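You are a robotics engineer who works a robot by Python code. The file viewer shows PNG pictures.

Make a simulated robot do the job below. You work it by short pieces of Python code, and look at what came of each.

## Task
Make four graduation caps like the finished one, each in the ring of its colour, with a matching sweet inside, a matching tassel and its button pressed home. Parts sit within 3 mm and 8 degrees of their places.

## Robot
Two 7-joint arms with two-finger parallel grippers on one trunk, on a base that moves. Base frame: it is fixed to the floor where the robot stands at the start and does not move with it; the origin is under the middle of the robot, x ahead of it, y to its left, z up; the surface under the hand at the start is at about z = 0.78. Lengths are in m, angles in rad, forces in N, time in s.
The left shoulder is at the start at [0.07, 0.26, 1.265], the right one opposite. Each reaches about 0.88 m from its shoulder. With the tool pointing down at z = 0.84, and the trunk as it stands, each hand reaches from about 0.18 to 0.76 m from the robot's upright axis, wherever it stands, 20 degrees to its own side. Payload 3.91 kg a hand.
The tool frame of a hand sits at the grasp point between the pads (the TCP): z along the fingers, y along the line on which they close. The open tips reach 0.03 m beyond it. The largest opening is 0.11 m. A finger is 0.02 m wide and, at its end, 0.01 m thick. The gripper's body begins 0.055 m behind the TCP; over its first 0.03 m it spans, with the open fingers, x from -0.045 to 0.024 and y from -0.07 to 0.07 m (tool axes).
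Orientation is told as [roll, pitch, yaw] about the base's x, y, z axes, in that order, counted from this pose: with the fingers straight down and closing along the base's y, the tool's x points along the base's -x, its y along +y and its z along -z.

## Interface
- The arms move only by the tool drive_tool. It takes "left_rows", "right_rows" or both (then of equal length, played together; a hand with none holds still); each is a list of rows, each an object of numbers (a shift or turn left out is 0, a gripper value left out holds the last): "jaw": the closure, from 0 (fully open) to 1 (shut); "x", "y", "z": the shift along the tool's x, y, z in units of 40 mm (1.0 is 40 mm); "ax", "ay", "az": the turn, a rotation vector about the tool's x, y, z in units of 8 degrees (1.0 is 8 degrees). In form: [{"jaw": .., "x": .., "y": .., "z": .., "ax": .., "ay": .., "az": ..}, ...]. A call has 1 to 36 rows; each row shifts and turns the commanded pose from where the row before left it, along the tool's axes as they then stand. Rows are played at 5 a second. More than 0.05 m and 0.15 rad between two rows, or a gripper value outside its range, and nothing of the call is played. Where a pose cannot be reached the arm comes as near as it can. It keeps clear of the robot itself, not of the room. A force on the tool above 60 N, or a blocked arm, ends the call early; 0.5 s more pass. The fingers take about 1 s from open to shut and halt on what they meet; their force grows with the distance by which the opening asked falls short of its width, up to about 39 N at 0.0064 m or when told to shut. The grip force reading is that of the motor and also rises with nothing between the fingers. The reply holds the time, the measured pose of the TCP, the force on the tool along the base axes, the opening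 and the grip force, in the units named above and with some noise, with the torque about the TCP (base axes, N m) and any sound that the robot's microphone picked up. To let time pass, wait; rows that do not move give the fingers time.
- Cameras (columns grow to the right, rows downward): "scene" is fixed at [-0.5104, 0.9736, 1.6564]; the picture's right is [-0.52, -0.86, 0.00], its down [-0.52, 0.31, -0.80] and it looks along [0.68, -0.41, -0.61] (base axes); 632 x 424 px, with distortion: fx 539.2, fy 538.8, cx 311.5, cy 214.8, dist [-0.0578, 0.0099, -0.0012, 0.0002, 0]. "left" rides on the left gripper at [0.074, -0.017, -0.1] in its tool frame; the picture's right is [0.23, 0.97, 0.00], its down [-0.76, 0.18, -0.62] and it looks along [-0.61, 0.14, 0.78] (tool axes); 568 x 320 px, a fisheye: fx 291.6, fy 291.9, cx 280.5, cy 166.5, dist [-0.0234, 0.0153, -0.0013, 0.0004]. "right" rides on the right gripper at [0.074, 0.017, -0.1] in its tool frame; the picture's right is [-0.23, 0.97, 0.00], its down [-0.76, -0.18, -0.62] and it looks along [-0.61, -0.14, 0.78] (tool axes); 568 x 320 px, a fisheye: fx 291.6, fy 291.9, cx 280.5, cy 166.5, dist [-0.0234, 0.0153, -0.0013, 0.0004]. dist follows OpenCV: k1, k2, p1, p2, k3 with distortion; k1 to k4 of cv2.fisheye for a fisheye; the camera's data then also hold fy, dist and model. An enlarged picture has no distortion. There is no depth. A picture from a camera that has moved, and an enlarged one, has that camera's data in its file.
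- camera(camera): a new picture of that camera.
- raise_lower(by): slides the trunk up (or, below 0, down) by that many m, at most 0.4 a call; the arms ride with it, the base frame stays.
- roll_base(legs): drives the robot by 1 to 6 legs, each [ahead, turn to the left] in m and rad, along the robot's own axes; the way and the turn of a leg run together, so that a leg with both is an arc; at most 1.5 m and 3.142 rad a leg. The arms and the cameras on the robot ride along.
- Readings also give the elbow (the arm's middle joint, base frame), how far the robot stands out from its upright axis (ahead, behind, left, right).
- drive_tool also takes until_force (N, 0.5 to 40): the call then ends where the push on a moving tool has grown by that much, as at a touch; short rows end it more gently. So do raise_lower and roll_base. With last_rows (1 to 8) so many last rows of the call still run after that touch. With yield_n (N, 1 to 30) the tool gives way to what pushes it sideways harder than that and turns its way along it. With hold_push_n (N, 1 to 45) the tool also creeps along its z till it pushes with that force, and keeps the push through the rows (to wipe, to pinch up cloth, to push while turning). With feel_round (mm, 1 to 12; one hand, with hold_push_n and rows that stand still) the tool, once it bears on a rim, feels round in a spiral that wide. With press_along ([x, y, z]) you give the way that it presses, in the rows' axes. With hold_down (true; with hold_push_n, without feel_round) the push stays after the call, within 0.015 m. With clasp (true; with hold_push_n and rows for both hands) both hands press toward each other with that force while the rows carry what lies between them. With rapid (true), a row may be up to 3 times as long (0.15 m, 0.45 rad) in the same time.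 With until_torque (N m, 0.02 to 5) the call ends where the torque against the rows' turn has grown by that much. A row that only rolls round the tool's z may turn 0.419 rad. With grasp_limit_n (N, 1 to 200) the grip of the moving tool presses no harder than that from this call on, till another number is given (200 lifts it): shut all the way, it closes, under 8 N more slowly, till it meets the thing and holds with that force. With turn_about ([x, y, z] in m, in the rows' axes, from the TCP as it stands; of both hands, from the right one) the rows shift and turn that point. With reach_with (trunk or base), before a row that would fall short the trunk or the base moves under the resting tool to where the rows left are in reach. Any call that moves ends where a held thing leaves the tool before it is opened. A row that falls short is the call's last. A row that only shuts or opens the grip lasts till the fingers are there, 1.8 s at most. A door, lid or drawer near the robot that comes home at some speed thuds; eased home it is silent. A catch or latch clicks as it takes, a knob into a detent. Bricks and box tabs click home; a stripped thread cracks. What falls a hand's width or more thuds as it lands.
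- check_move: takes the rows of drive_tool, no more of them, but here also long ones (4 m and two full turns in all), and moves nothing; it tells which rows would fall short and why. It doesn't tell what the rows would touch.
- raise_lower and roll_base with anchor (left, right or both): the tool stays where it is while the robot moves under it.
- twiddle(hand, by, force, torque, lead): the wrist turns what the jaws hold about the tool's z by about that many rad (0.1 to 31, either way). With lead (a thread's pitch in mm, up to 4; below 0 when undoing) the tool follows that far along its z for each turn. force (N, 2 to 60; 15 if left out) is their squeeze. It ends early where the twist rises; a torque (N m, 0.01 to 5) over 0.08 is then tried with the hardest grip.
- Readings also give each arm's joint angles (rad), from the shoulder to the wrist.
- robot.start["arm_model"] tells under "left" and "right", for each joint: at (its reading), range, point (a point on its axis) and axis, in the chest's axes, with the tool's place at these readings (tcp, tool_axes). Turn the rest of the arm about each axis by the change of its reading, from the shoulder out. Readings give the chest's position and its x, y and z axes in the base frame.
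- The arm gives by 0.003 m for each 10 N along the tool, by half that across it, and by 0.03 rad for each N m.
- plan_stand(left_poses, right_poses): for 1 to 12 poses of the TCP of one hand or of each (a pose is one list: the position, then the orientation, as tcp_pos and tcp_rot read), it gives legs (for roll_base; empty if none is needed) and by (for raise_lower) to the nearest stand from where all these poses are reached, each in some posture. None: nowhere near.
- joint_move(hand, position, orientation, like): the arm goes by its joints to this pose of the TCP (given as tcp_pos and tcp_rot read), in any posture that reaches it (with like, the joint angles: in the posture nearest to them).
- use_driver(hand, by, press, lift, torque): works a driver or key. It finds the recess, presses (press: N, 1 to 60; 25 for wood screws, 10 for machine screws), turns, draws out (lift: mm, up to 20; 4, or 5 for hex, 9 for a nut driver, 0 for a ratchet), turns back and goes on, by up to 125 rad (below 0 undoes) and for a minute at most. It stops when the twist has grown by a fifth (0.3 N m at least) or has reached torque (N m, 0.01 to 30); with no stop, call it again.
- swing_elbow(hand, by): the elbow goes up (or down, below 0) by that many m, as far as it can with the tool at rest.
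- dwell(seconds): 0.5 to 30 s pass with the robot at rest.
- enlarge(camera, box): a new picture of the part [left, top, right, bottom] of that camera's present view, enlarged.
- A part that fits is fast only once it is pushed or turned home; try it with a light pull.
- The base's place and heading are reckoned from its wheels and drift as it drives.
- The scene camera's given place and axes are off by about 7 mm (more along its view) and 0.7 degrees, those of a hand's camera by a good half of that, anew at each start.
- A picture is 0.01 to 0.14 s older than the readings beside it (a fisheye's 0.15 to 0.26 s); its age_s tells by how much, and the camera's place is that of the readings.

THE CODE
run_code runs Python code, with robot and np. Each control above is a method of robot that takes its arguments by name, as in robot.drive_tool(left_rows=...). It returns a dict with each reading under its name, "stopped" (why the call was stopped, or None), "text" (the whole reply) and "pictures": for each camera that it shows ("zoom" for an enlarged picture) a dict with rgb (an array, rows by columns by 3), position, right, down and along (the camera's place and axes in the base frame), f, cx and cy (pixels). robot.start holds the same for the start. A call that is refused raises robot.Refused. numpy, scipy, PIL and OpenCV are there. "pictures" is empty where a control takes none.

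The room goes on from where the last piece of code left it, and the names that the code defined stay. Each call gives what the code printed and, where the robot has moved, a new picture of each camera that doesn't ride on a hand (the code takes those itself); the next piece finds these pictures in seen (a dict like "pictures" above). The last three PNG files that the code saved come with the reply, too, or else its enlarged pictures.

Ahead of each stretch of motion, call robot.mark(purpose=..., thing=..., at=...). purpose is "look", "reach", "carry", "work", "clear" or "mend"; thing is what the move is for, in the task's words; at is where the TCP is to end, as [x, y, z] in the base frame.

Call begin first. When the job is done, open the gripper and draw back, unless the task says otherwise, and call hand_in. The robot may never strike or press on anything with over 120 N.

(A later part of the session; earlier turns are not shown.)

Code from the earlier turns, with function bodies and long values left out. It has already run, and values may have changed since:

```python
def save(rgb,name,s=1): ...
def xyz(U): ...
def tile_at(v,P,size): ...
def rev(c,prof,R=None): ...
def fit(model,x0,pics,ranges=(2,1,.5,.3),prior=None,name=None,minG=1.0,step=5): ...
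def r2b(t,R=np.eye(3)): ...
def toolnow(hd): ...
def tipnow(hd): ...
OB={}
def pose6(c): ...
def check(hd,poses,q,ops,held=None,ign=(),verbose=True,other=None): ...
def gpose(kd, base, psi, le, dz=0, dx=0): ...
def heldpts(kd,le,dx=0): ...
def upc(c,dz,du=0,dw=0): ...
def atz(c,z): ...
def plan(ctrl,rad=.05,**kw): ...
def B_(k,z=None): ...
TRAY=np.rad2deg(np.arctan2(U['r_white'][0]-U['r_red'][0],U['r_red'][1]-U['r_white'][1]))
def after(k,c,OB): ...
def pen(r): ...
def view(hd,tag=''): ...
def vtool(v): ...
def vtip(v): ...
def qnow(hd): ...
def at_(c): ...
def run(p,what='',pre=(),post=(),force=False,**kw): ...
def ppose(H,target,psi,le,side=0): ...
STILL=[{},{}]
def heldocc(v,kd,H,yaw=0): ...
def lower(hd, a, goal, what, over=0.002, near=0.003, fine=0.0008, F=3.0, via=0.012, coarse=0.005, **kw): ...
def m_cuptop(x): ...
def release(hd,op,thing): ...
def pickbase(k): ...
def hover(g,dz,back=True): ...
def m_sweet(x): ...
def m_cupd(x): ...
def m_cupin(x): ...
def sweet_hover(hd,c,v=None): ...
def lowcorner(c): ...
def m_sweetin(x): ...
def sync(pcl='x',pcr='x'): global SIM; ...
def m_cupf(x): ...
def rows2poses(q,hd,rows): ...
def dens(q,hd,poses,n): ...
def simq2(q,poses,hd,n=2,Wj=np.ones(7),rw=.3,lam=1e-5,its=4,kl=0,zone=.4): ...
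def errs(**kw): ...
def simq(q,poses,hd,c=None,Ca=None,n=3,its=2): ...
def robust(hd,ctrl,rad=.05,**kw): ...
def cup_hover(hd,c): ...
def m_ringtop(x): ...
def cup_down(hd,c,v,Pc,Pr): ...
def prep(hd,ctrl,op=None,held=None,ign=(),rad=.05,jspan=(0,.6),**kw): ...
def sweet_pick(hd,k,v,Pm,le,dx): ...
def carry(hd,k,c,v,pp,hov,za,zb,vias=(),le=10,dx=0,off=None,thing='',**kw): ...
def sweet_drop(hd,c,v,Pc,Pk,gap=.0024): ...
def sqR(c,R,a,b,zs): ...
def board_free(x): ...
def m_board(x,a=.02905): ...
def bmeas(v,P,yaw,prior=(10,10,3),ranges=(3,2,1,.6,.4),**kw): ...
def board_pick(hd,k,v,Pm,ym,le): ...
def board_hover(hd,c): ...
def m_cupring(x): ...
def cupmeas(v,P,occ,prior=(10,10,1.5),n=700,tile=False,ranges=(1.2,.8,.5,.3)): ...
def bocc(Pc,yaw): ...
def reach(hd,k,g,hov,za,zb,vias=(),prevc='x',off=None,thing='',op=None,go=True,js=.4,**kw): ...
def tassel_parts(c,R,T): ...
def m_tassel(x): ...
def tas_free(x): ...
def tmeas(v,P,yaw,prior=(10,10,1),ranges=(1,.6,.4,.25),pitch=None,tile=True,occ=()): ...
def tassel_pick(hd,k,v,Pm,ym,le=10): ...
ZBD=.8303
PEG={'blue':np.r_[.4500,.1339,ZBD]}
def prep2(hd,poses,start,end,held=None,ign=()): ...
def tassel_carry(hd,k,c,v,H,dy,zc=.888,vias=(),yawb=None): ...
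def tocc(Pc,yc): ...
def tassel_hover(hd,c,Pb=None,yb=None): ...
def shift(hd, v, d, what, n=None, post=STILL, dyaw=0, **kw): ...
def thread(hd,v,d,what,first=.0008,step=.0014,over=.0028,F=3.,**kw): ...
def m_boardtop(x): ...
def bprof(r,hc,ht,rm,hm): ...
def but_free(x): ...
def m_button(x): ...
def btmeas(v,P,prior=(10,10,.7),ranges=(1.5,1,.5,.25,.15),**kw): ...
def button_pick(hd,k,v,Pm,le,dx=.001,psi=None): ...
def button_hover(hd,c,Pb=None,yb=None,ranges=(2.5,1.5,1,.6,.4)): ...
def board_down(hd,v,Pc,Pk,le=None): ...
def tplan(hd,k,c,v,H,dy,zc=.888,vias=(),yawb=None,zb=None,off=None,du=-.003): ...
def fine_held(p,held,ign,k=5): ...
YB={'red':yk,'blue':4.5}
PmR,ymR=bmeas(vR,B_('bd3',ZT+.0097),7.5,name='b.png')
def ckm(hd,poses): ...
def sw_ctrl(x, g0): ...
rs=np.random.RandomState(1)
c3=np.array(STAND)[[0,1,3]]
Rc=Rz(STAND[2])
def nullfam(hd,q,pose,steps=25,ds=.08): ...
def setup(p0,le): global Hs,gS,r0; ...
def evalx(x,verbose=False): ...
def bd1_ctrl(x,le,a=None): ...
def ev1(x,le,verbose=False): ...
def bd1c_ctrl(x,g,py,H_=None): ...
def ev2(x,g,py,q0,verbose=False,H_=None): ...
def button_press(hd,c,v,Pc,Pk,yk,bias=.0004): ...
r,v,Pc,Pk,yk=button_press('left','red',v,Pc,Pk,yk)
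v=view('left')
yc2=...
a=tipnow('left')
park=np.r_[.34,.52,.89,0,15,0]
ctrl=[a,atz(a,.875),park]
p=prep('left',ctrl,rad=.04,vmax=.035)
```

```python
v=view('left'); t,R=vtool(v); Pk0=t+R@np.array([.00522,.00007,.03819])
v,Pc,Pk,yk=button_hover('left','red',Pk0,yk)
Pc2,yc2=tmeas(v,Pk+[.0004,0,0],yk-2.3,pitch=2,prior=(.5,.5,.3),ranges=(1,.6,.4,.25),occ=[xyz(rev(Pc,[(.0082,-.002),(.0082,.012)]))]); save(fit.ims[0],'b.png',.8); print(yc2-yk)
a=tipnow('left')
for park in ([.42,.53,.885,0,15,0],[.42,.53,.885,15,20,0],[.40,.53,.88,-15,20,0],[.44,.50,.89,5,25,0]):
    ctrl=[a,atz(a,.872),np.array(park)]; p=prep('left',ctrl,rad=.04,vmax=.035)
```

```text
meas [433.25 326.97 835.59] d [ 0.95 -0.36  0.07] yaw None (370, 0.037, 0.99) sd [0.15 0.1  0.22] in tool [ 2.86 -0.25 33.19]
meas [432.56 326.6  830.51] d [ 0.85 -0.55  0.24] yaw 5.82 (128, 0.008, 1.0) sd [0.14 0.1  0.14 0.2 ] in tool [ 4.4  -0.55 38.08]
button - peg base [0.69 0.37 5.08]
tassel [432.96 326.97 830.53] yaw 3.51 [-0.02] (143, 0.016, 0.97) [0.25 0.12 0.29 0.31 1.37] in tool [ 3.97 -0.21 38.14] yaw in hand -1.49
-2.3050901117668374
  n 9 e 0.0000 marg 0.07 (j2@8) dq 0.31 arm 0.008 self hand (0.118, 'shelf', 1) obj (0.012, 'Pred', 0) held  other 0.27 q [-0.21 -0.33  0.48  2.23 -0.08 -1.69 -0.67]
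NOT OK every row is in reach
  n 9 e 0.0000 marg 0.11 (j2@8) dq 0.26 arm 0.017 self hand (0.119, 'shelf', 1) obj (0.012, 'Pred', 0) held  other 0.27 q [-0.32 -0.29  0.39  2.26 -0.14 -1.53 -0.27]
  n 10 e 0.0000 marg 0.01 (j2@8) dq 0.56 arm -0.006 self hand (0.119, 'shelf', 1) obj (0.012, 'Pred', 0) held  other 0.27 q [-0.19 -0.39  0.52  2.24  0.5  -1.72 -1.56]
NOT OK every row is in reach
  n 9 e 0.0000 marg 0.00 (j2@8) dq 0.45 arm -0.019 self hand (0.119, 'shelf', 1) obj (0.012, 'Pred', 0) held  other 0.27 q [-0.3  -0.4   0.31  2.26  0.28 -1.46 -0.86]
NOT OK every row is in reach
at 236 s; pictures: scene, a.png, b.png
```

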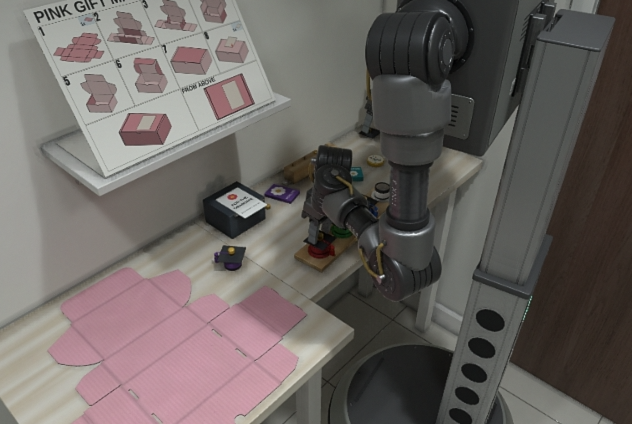

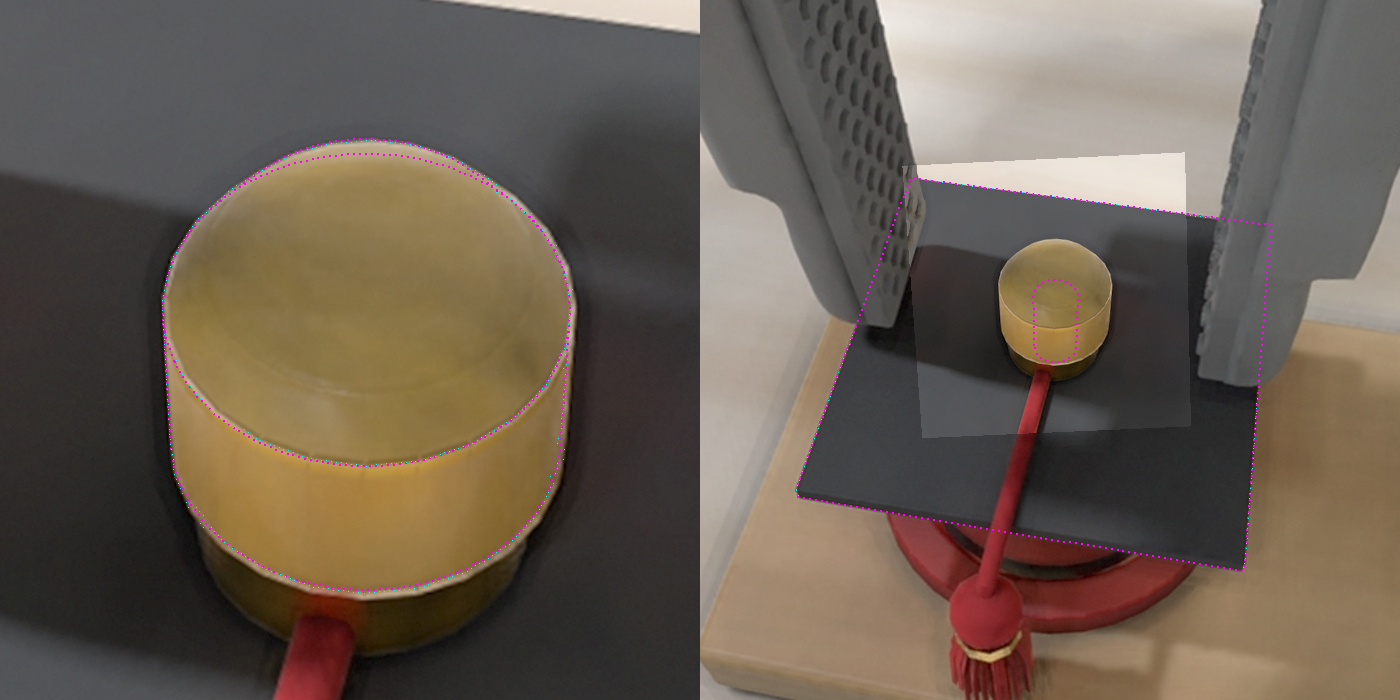

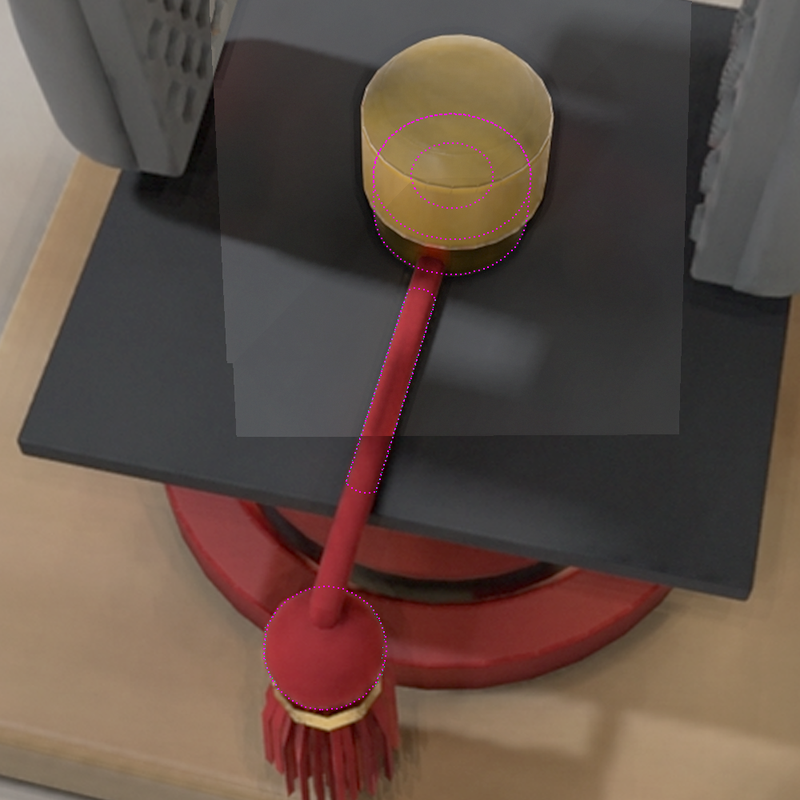

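```python
best=None; q0=qnow('left')
for i in range(300):
    park=np.r_[rs.uniform(.36,.48),rs.uniform(.50,.58),rs.uniform(.87,.90),rs.uniform(0,45),rs.uniform(0,22),0]
    ctrl=[a,atz(a,.872),park]; r_=check('left',plan(ctrl,.04,vmax=.035),q0,.04,None,('Pred','Bred','Tred'),False)
    dQ=np.abs(np.diff(np.vstack([q0,r_['Q']]),axis=0))
    c=pen(r_)+dQ.sum()*.3+100*max(0,.05-r_['arm'])+len(dQ)*.05
    if best is None or c<best[0]: best=(c,park)
print(best); park=best[1]; ctrl=[a,atz(a,.872),park]; p=prep('left',ctrl,rad=.04,vmax=.035); rb=robust('left',ctrl,.04,vmax=.035)
qg=np.array([0.2,0.05,-1.05,1.8,0.1,-1.75,1.1]); Q,e=simq(qg,[pose6(gpose('bt',B_('r_green',ZBD+.04),5,10))]*4,'right',c3,Rc)
check('right',[pose6(gpose('bt',B_('r_green',ZBD+.04),5,10))],Q[-1],.03,other=p['Q'][-1])
```

```text
(np.float64(0.8576117949818557), array([ 0.4634,  0.5015,  0.8732, 42.3467, 13.8775,  0.    ]))
  n 9 e 0.0000 marg 0.23 (j6@2) dq 0.07 arm 0.080 self hand (0.091, 'shelf', 8) obj (0.012, 'Pred', 0) held  other 0.27 q [-0.18  0.08 -0.04  2.11 -0.4  -1.73  1.  ]
  robust [('shelf', 0.091, array([-0.2,  0.1, -0. ,  2.1, -0.4, -1.7,  1. ])), ('shelf', 0.091, array([-0.2,  0.1, -0. ,  2.1, -0.5, -1.7,  1. ])), ('shelf', 0.091, array([-0.2,  0.1, -0.1,  2.1, -0.3, -1.7,  1. ]))]
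  n 1 e 0.0000 marg 0.16 (j6@0) dq 0.00 arm 0.089 self hand (0.118, 'shelf', 0) obj (0.033, 'Pgreen', 0) held  other 0.07 q [ 0.16  0.1  -1.16  1.93  0.09 -1.85  1.17]
at 236 s; pictures: scene
```

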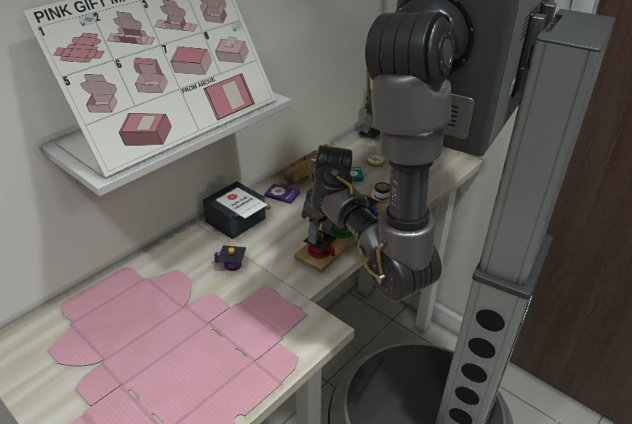

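```python
park=np.r_[.445,.545,.88,40,13,0]; ctrl=[a,atz(a,.874),park]; p=prep('left',ctrl,rad=.04,vmax=.035); rb=robust('left',ctrl,.04,vmax=.035); assert rb>.03
robot.mark(purpose='clear',thing='left hand away from the caps',at=at_(park)); r=run(p,'park')
v=view('right'); Pm,ym=bmeas(v,PmR,ymR,name='a.png',ranges=(2,1,.6,.4))
robot.mark(purpose='reach',thing='board for the white cap',at=at_(gpose('bd',Pm-[0,0,.0097],ym,15)))
v,H=board_pick('right','bd3',v,Pm,ym,15); print(H*1e3)
```

```text
n 10 e 0.0000 marg 0.22 (j6@2) dq 0.09 arm 0.077 self hand (0.107, 'shelf', 9) obj (0.012, 'Pred', 0) held  other 0.27 q [-0.21 -0.01  0.18  2.15 -0.31 -1.73  0.63]
  robust [('shelf', 0.107, array([-0.2, -0. ,  0.2,  2.1, -0.3, -1.7,  0.6])), ('shelf', 0.107, array([-0.2, -0. ,  0.2,  2.1, -0.4, -1.7,  0.6])), ('shelf', 0.107, array([-0.2,  0. ,  0.1,  2.1, -0.2, -1.7,  0.6]))]
park n 10 t 237.9 stop None q [-0.209, -0.007, 0.169, 2.149, -0.305, -1.735, 0.641] F [-0.3, -0.2, -0.5] op 0.0404 0.1 chest z 1.3895 {}
   end err mm [ 0.2 -1.9  0. ] deg [ 0.01 -0.09  0.1 ] dq vs sim [ 0.    0.01 -0.01  0.    0.   -0.01  0.01]
meas [ 714.88 -248.07  789.28] d [-0.23  0.24  0.2 ] yaw 7.23 (240, 0.013, 0.99) sd [0.13 0.05 0.12 0.08] in tool [ 3.99  1.83 50.65]
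  n 4 e 0.0000 marg 0.45 (j2@0) dq 0.03 arm 0.057 rightwall hand (0.038, 'rightwall', 0) obj (0.098, 'conf', 3) held  other 0.37 q [ 0.28  0.06  0.79  1.3  -0.07 -1.35 -0.66]
down n 4 t 239.1 stop None q [0.279, 0.056, 0.789, 1.314, -0.072, -1.354, -0.658] F [-0.7, 0.7, -0.2] op 0.0759 0.0 chest z 1.3895 {}
   end err mm [-0.2  1.3  0.4] deg [-0.11 -0.07 -0.03] dq vs sim [-0.   -0.   -0.    0.01  0.   -0.01  0.01]
grip n 2 t 241.0 stop None q [0.278, 0.056, 0.789, 1.316, -0.073, -1.356, -0.658] F [-0.1, -0.4, 0.6] op 0.057 10.7 chest z 1.3895 {'left_mean force': [0.01, 0.13, 0.15], 'right_mean force': [-0.03, 0.22, 0.04]}
meas [ 714.41 -247.95  790.53] d [ 0.06 -0.09  0.88] yaw 7.06 (166, 0.013, 0.97) sd [0.19 0.06 0.14 0.1 ] in tool [-0.53 -0.09 24.45]
wanted [-0.2588  0.     25.2949] yaw in hand -0.13498418678631285
[-0.529  -0.0933 24.4517]
at 241 s; pictures: scene, a.png, b.png
```

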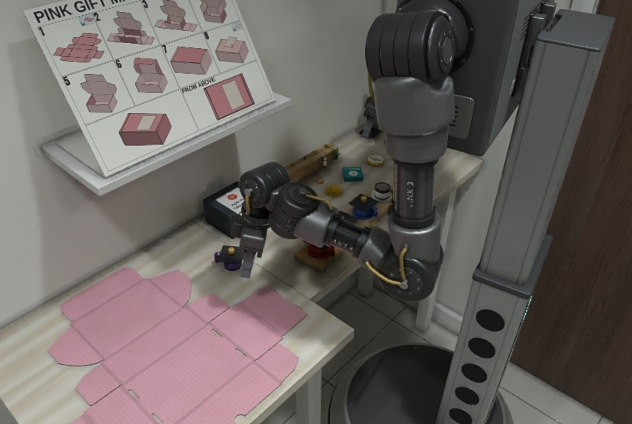

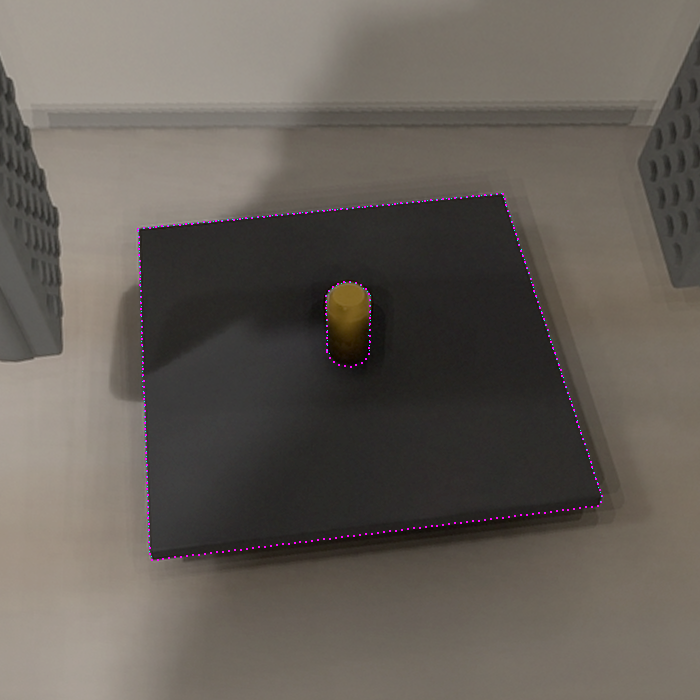

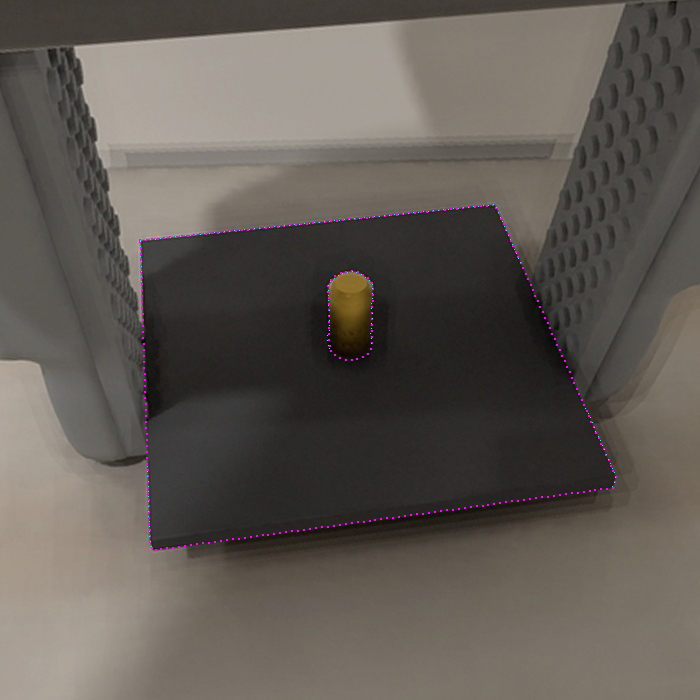

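```python
le=vtip(v)[4]; pp=ppose(H,B_('r_white',ZBD),TRAY,le); hv=upc(pp,.024)
r=carry('right','bd3','white',v,pp,hv,.83,hv[2]+.005,le=15,thing='board onto the white cup')
v,Pc,Pk=board_hover('right','white'); print((Pc-Pk)*1e3)
```

```text
n 15 e 0.0000 marg 0.23 (j2@7) dq 0.32 arm 0.048 self hand (0.039, 'backwall', 0) obj (0.033, 'Bblue', 14) held (0.037, 'backwall', 0) other 0.31 q [-0.21  0.48 -0.71  2.2  -0.16 -1.56  1.08]
  robust [('rightwall', 0.059, array([-0.2,  0.5, -0.7,  2.2, -0.1, -1.6,  1.1])), ('rightwall', 0.059, array([-0.2,  0.5, -0.7,  2.2, -0.2, -1.6,  1.1])), ('rightwall', 0.059, array([-0.2,  0.5, -0.8,  2.2, -0.1, -1.6,  1.1]))]
carry n 17 t 244.5 stop None q [-0.215, 0.473, -0.696, 2.203, -0.19, -1.566, 1.103] F [0.4, -0.4, -0.7] op 0.057 10.7 chest z 1.3895 {'left_mean force': [-0.48, 0.09, -0.33], 'right_mean force': [-0.23, 0.23, -0.28]}
   end err mm [-0.1  1.1 -1.1] deg [ 0.13  0.07 -0.01] dq vs sim [-0.   -0.01  0.01  0.   -0.03 -0.    0.02]
meas [458.4   38.23 852.92] d [ 0.27  0.01 -0.  ] yaw 5.03 (165, 0.026, 0.94) sd [0.18 0.06 0.14 0.1 ] in tool [-0.79 -0.11 24.52]
meas [458.88  37.76 793.91] d [ 1.03  0.38 -0.09] yaw None (264, 0.045, 0.87) sd [0.26 0.06 0.46] in tool [14.03 -0.57 81.63]
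[-0.4749  0.4694 59.0042]
at 245 s; pictures: scene, a.png
```

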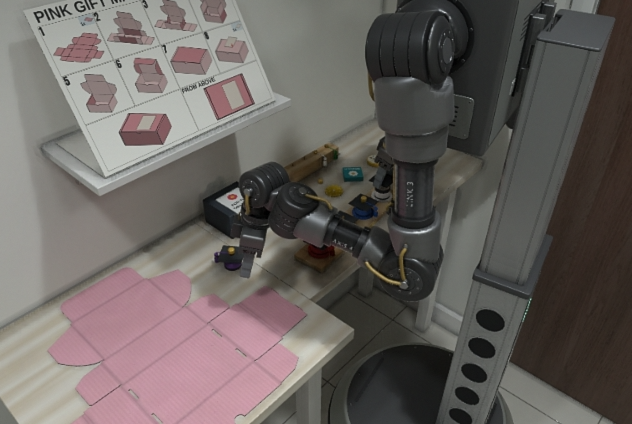

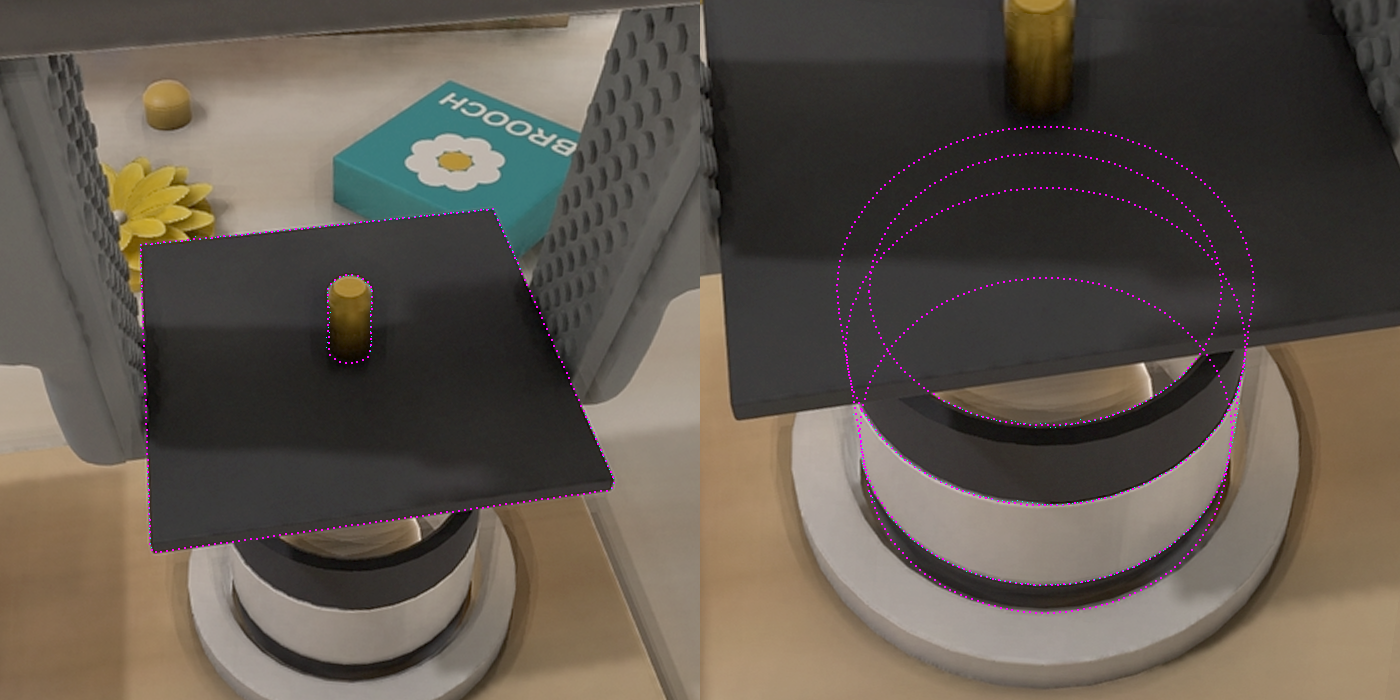

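```python
v,Pb,yb=board_down('right',v,Pc,Pk)
```

```text
cup [458.73  37.78 794.18] ring off [-0.73  0.16] (407, 0.042, 0.91) [0.18 0.05 0.32 0.07 0.07]
go [  0.33  -0.45 -22.54  -0.15   0.     0.  ]
board down n 13 t 247.6 stop stopped in row 13 (right hand): the force on the tool changed by as much as was asked; the commanded pose now lies on the row's line, as far along as the tool got q [-0.171, 0.511, -0.766, 2.133, -0.208, -1.494, 1.192] F [-0.4, 0.0, 1.0] op 0.057 10.5 chest z 1.3895 {'stopped in row 13 (right hand)': "the force on the tool changed by as much as was asked; the commanded pose now lies on the row's line, as far along as the tool got"}
   moved [  0.6  -0.6 -21.4] wanted [  0.3  -0.4 -22.5]
meas [459.27  38.08 830.67] d [-0.05 -0.01  0.01] yaw 5.07 (166, 0.02, 0.96) sd [0.18 0.06 0.14 0.1 ] in tool [-0.74 -0.12 24.5 ]
board top - cup base [ 0.54  0.29 36.5 ]
at 248 s; pictures: scene, b.png, a.png
```

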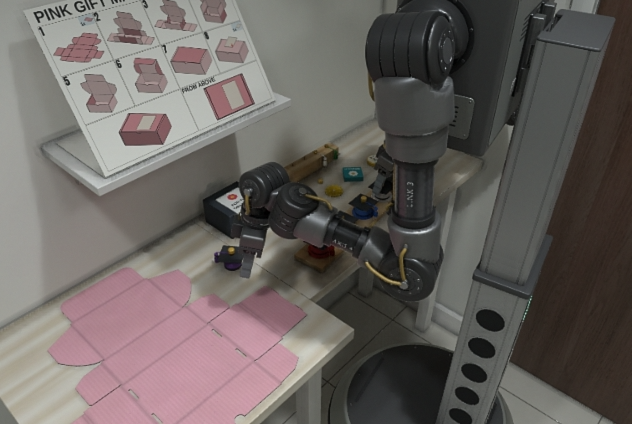

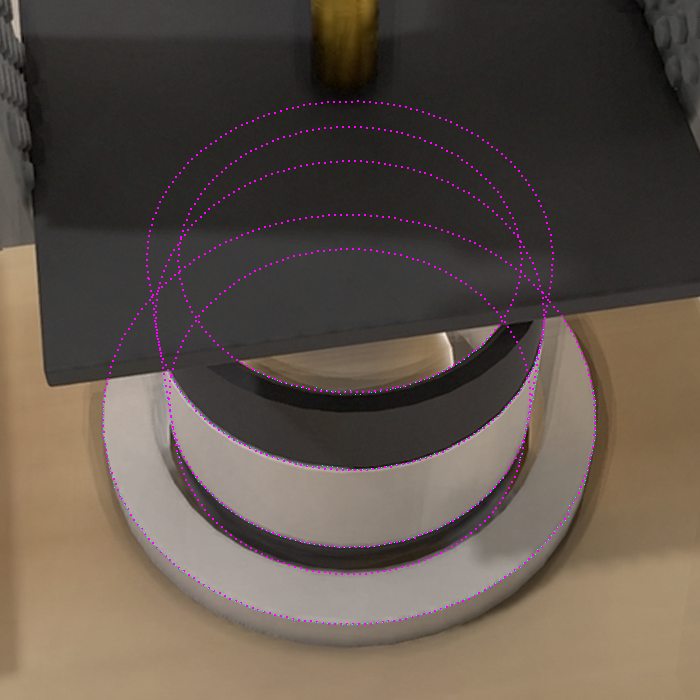

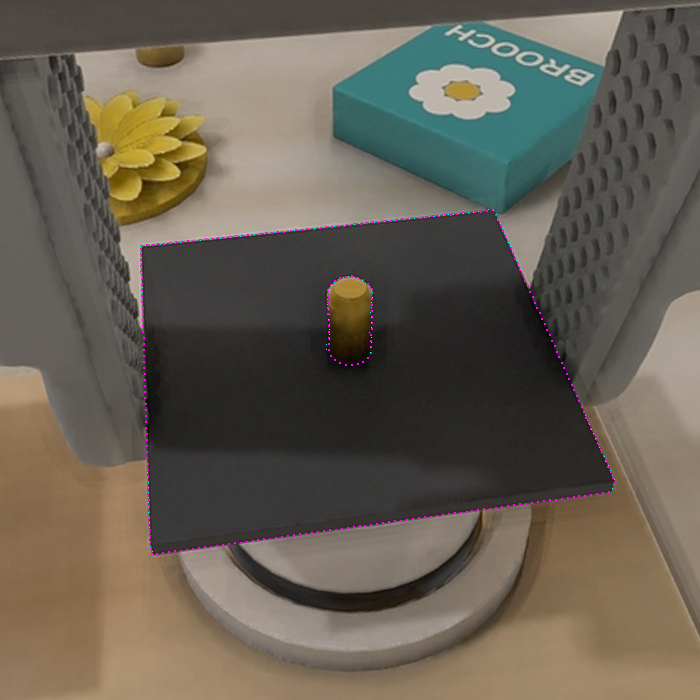

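```python
r=release('right',.072,'board'); after('bd3','white',OB)
v=view('right'); PEG['white'],YB['white']=bmeas(v,Pb,yb,ranges=(1.5,1,.6,.4),name='b.png')
P0=pickbase('ts_white')+[-.0016,-.0005,0]
g=gpose('ts',P0,0,10,dx=.004); hov=hover(g,.02)
r=reach('right','ts_white',g,hov,.858,.854,prevc='x',thing='white tassel',js=.3)
v=view('right'); Pm,ym=tmeas(v,P0,0,ranges=(3,2,1,.6,.4,.25)); save(fit.ims[0],'a.png',.8)
```

```text
open n 1 t 248.1 stop None q [-0.171, 0.513, -0.766, 2.133, -0.208, -1.494, 1.192] F [0.1, -0.5, 1.5] op 0.0722 0.1 chest z 1.3895 {'left_mean force': [0.54, 0.24, 0.0], 'right_mean force': [-0.29, -0.16, 0.35]}
meas [459.3   37.9  830.67] d [ 0.03 -0.17 -0.  ] yaw 5.06 (231, 0.012, 0.98) sd [0.13 0.05 0.1  0.09] in tool [-0.83 -0.2  24.41]
  n 11 e 0.0000 marg 0.32 (j4@1) dq 0.25 arm 0.042 backwall hand (0.026, 'backwall', 10) obj (0.007, 'Bwhite', 0) held  other 0.31 q [ 0.25  0.03 -0.04  1.51 -0.06 -1.58  0.28]
  robust [('backwall', 0.042, array([ 0.2,  0. , -0. ,  1.5, -0. , -1.6,  0.3])), ('backwall', 0.042, array([ 0.3,  0. , -0. ,  1.5, -0.1, -1.6,  0.3])), ('backwall', 0.042, array([ 0.2,  0. , -0.1,  1.5,  0. , -1.6,  0.2]))]
  n 3 e 0.0000 marg 0.43 (j2@0) dq 0.03 arm 0.039 backwall hand (0.024, 'backwall', 1) obj (0.019, 'ts_green', 1) held  other 0.37 q [ 0.25  0.03 -0.04  1.44 -0.05 -1.52  0.28]
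reach n 13 t 251.2 stop None q [0.25, 0.028, -0.038, 1.504, -0.037, -1.588, 0.258] F [0.4, -0.1, -1.5] op 0.0373 0.1 chest z 1.3895 {'left_mean force': [0.5, -0.2, 0.33], 'right_mean force': [0.08, -0.1, -0.15]}
   end err mm [ 0.9 -1.1 -1.4] deg [-0.1  -0.31  0.03] dq vs sim [ 0.   -0.   -0.   -0.    0.02 -0.   -0.02]
tassel [727.65  14.11 817.73] yaw 7.58 [] (236, 0.021, 0.95) [0.3  0.05 0.44 0.2 ] in tool [ 6.79  2.79 50.7 ] yaw in hand 7.65
at 252 s; pictures: scene, b.png, a.png
```

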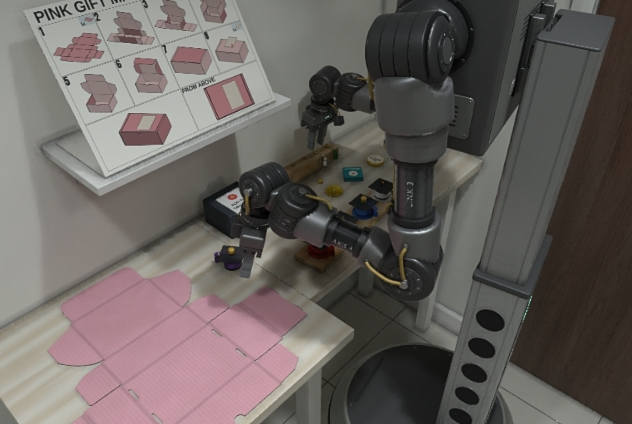

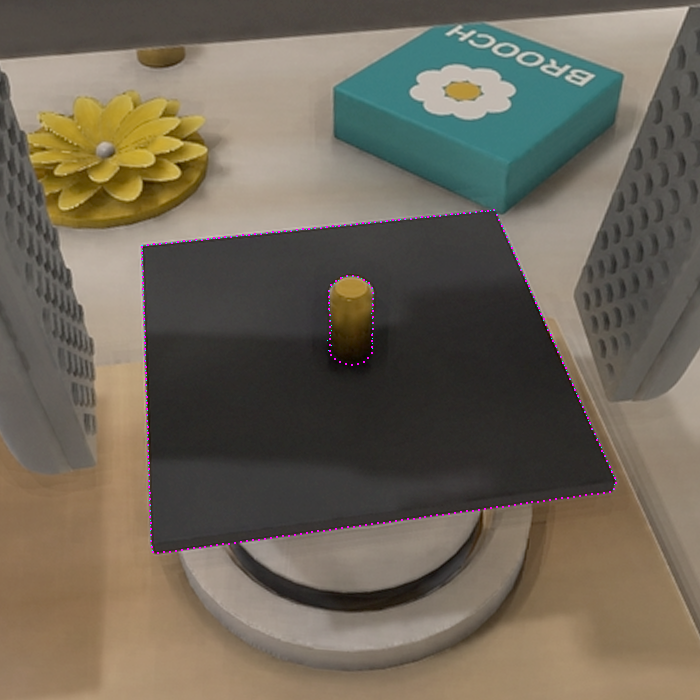

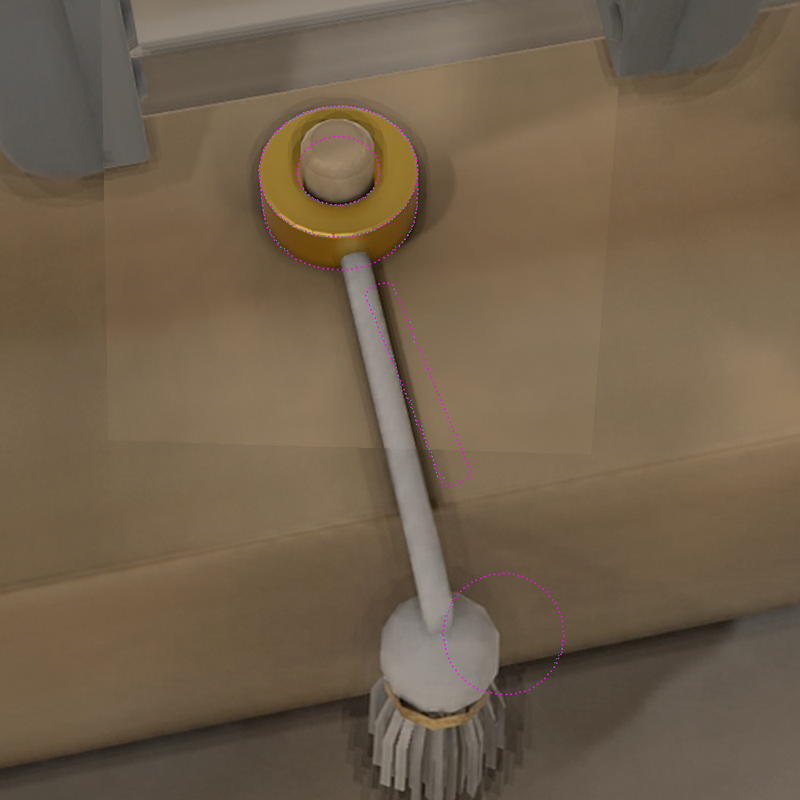

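```python
Pm,ym=tmeas(v,Pm,0,ranges=(.8,.6,.4,.25),tile=False); save(fit.ims[0],'a.png',.8)
```

```text
tassel [727.66  14.11 817.71] yaw -0.13 [] (318, 0.017, 0.99) [0.24 0.04 0.37 0.1 ] in tool [ 6.78  2.8  50.71] yaw in hand -0.06
at 252 s; pictures: a.png
```

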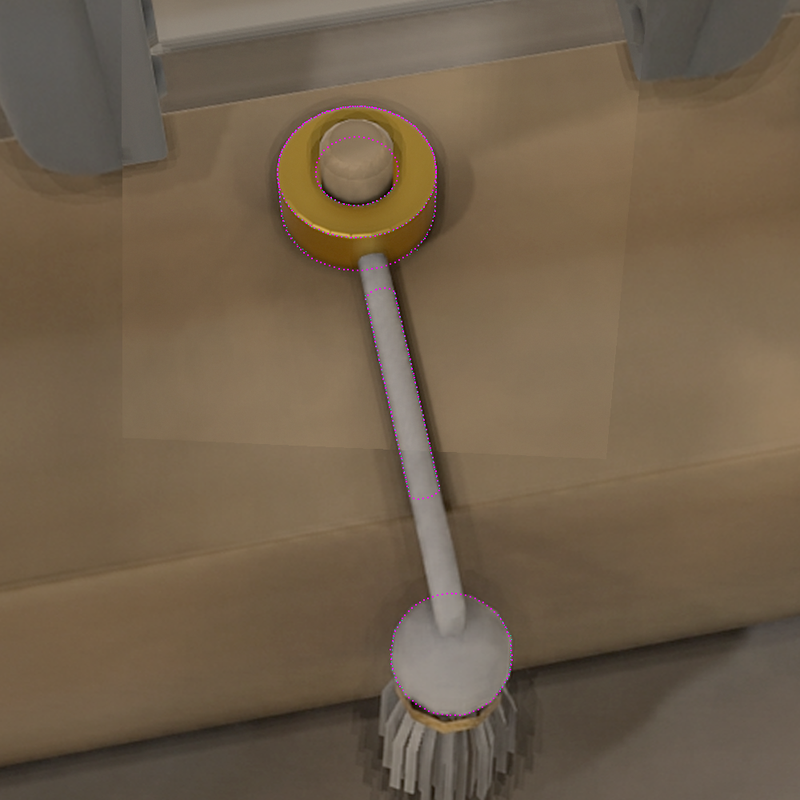

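```python
v,H,dy=tassel_pick('right','ts_white',v,Pm+[0,0,.0004],ym); print(H*1e3,dy)
p=tplan('right','ts_white','white',v,H,dy,zb=.882,yawb=YB['white']); print(p['ok'],fine_held(p,heldpts('ts',10,.004),('ts_white','stand'))); rb=robust('right',p['ctrl'])
```

```text
n 5 e 0.0000 marg 0.43 (j2@0) dq 0.02 arm 0.039 backwall hand (0.023, 'backwall', 0) obj (0.016, 'ts_green', 1) held  other 0.37 q [ 0.25  0.03 -0.05  1.43 -0.03 -1.52  0.27]
down n 6 t 253.0 stop None q [0.246, 0.031, -0.056, 1.454, -0.031, -1.524, 0.269] F [0.1, -0.4, 0.2] op 0.0279 0.1 chest z 1.3895 {}
   end err mm [-1.9  0.9  1.1] deg [0.04 0.26 0.01] dq vs sim [-0.01  0.   -0.01  0.02  0.   -0.01  0.  ]
grip n 2 t 254.6 stop None q [0.248, 0.031, -0.056, 1.45, -0.031, -1.524, 0.269] F [-0.3, 0.9, -0.3] op 0.0121 13.8 chest z 1.3895 {'left_mean force': [-0.16, 0.25, 0.09], 'right_mean force': [-0.12, -0.29, -0.06]}
wanted [ 4.547  -0.     32.4847]
tassel [725.72  14.84 818.47] yaw -1.01 [] (227, 0.018, 0.99) [0.31 0.06 0.4  0.15] in tool [ 4.97 -0.11 32.21] yaw in hand -0.99
low corner above stand 1.2790199465944063
[ 4.9661 -0.1096 32.2061] -0.9915875409398064
  n 13 e 0.0000 marg 0.24 (j4@10) dq 0.12 arm 0.041 backwall hand (0.025, 'backwall', 0) obj (0.023, 'Bwhite', 12) held (0.005, 'Bwhite', 11) other 0.31 q [-0.33  0.25 -0.42  2.2  -0.17 -1.65  0.74]
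True {'Bwhite': (0.0047, array([0.461, 0.038, 0.857])), 'Cwhite': (0.0114, array([0.529, 0.032, 0.877])), 'Pwhite': (-0.0011, array([0.501, 0.035, 0.879]))}
  robust [('backwall', 0.041, array([-0.3,  0.3, -0.4,  2.2, -0.2, -1.7,  0.7])), ('backwall', 0.041, array([-0.3,  0.2, -0.4,  2.2, -0.2, -1.7,  0.8])), ('backwall', 0.041, array([-0.3,  0.3, -0.5,  2.2, -0.1, -1.7,  0.7]))]
at 255 s; pictures: scene, a.png
```

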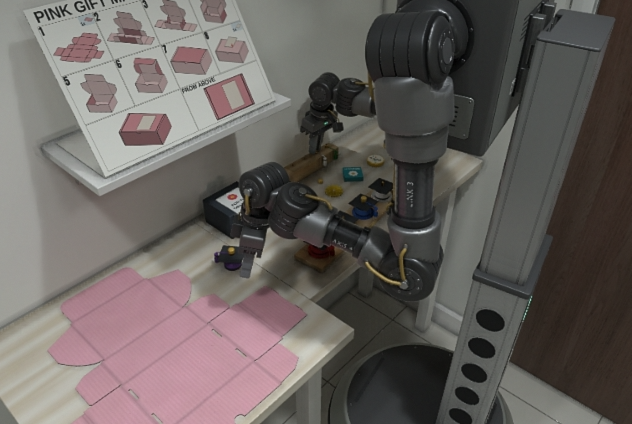

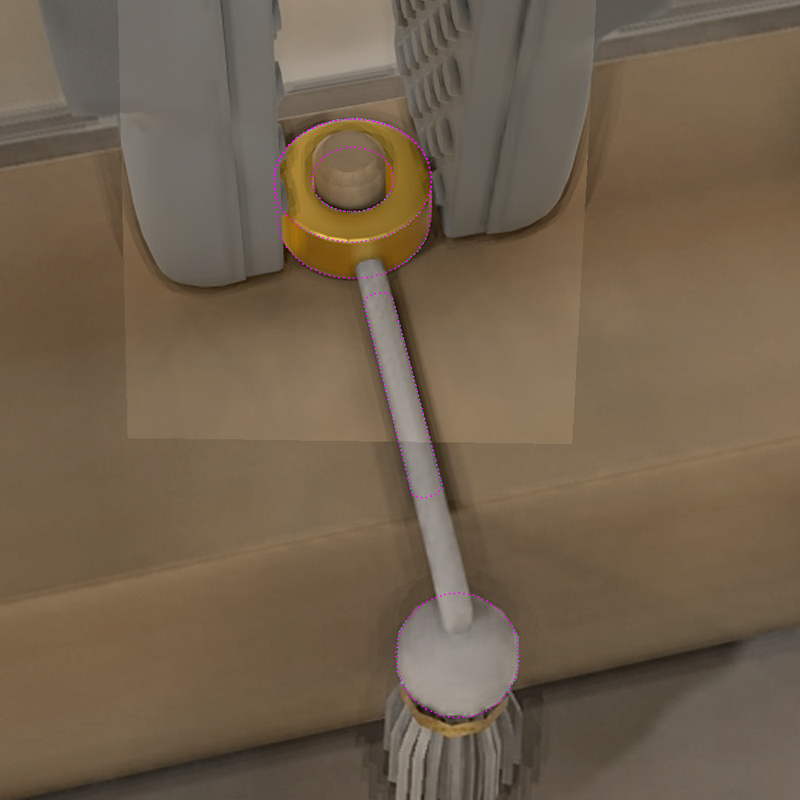

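```python
for vias,zb in (([(.54,.028,.893)],.895),([(.52,.012,.888)],.889)):
    p=tplan('right','ts_white','white',v,H,dy,vias=vias,zb=zb,yawb=YB['white'],du=-.004); print(p['ok'],fine_held(p,heldpts('ts',10,.004),('ts_white','stand'))); rb=robust('right',p['ctrl'])
```

```text
n 14 e 0.0000 marg 0.20 (j6@8) dq 0.12 arm 0.041 backwall hand (0.025, 'backwall', 0) obj (0.023, 'Bwhite', 13) held (0.006, 'Bwhite', 12) other 0.31 q [-0.33  0.24 -0.4   2.2  -0.21 -1.65  0.75]
True {'Pwhite': (0.011, array([0.46 , 0.038, 0.857])), 'Bwhite': (0.0057, array([0.46 , 0.038, 0.857])), 'Cwhite': (0.0136, array([0.46 , 0.038, 0.857]))}
  robust [('backwall', 0.041, array([-0.3,  0.2, -0.4,  2.2, -0.2, -1.7,  0.8])), ('backwall', 0.041, array([-0.3,  0.2, -0.4,  2.2, -0.3, -1.7,  0.8])), ('backwall', 0.041, array([-0.3,  0.3, -0.5,  2.2, -0.1, -1.7,  0.7]))]
  n 14 e 0.0000 marg 0.22 (j6@8) dq 0.14 arm 0.041 backwall hand (0.025, 'backwall', 0) obj (0.023, 'Bwhite', 13) held (0.006, 'Bwhite', 12) other 0.31 q [-0.34  0.23 -0.39  2.2  -0.24 -1.65  0.76]
True {'Pwhite': (0.009, array([0.46 , 0.038, 0.855])), 'Bwhite': (0.0057, array([0.46 , 0.038, 0.855])), 'Cwhite': (0.0136, array([0.46 , 0.038, 0.855]))}
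  robust [('backwall', 0.041, array([-0.3,  0.2, -0.4,  2.2, -0.2, -1.7,  0.8])), ('backwall', 0.041, array([-0.3,  0.2, -0.3,  2.2, -0.3, -1.7,  0.8])), ('backwall', 0.041, array([-0.3,  0.3, -0.4,  2.2, -0.2, -1.7,  0.7]))]
at 255 s; pictures: scene
```

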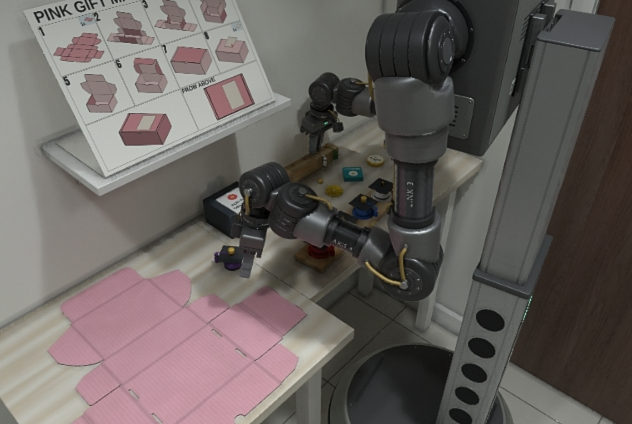

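```python
p=tplan('right','ts_white','white',v,H,dy,vias=[(.54,.026,.893)],zb=.894,yawb=YB['white'],du=-.003)
robot.mark(purpose='carry',thing='white tassel onto the peg of the white cap',at=at_(p['pp']))
r=run(p,'carry',post=STILL)
v,Pc,yc,Pk,yk=tassel_hover('right','white',yb=YB['white'])
```

```text
n 14 e 0.0000 marg 0.20 (j6@8) dq 0.12 arm 0.041 backwall hand (0.025, 'backwall', 0) obj (0.023, 'Bwhite', 13) held (0.005, 'Bwhite', 12) other 0.31 q [-0.33  0.23 -0.4   2.2  -0.21 -1.65  0.75]
carry n 16 t 257.9 stop None q [-0.337, 0.227, -0.389, 2.21, -0.246, -1.66, 0.78] F [-0.2, -0.1, 0.2] op 0.0121 13.7 chest z 1.391 {'left_mean force': [0.09, 0.1, -0.3], 'right_mean force': [0.08, 0.07, -0.22]}
   end err mm [-0.   0.5  0.4] deg [-0.46  0.18 -0.04] dq vs sim [-0.   -0.01  0.01  0.01 -0.03 -0.01  0.03]
tassel [456.11  37.5  851.72] yaw 4.56 [-0.48] (237, 0.021, 0.96) [0.22 0.07 0.25 0.16 0.6 ] in tool [ 4.87 -0.12 32.24] yaw in hand -1.03
meas [458.58  36.72 830.45] d [-0.73 -1.19 -0.22] yaw 4.95 (158, 0.008, 0.99) sd [0.15 0.05 0.13 0.09] in tool [ 6.38 -1.07 53.59]
ring - peg base [-2.47  0.79 21.27] yaw -0.38
at 258 s; pictures: scene, a.png
```

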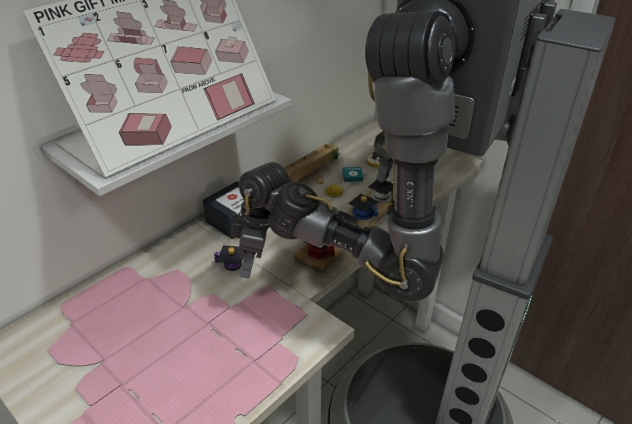

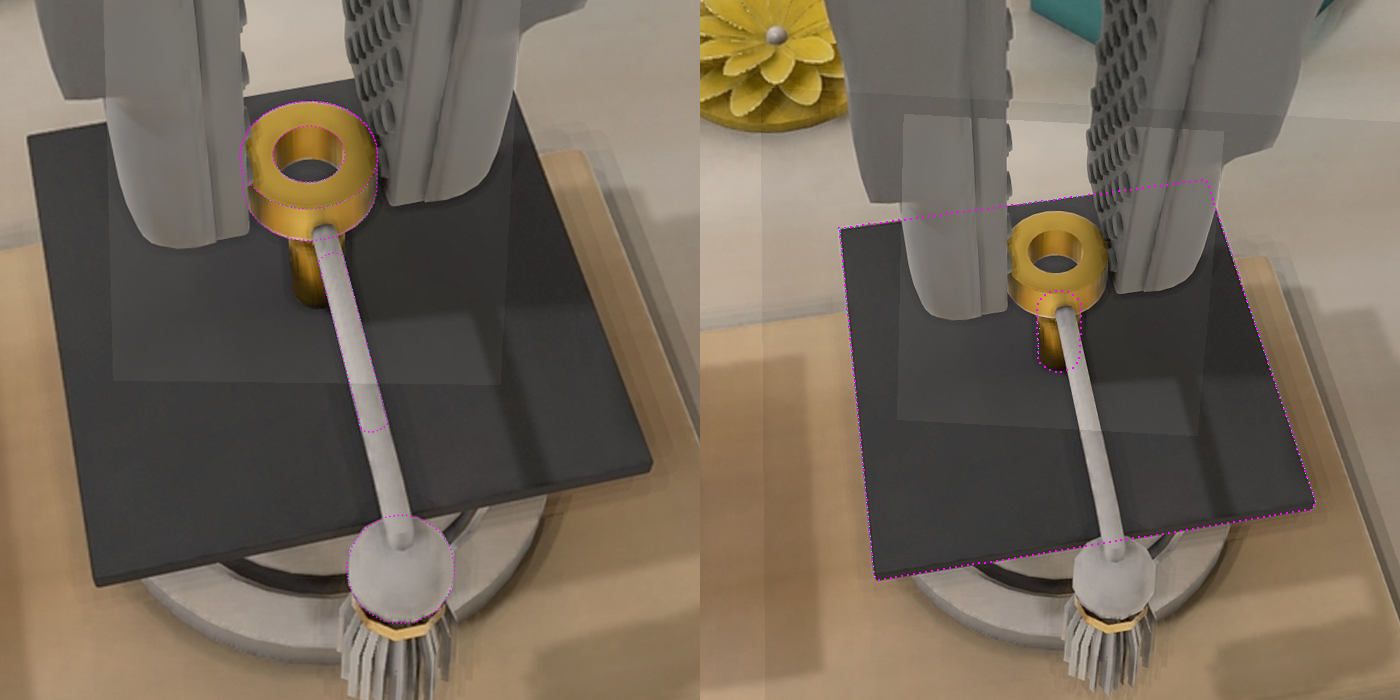

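```python
r=shift('right',v,Pk+[.0005,0,.014]-Pc,'align',dyaw=.4)
v,Pc,yc,Pk,yk=tassel_hover('right','white',Pk,yk)
```

```text
align n 4 t 258.8 stop None q [-0.333, 0.229, -0.386, 2.185, -0.246, -1.635, 0.771] F [0.3, -0.3, -0.1] op 0.0121 13.8 chest z 1.391 {'left_mean force': [0.34, 0.34, -0.67], 'right_mean force': [0.34, 0.25, -0.03]}
tassel [458.39  37.63 844.59] yaw 5.05 [-0.44] (232, 0.02, 0.97) [0.22 0.07 0.25 0.16 0.62] in tool [ 4.88 -0.13 32.24] yaw in hand -1.04
meas [458.28  37.62 830.68] d [-0.3   0.91  0.23] yaw 5.0 (154, 0.007, 0.99) sd [0.15 0.05 0.12 0.09] in tool [ 7.51 -0.12 45.9 ]
ring - peg base [ 0.11  0.01 13.92] yaw 0.05
at 259 s; pictures: scene, a.png
```

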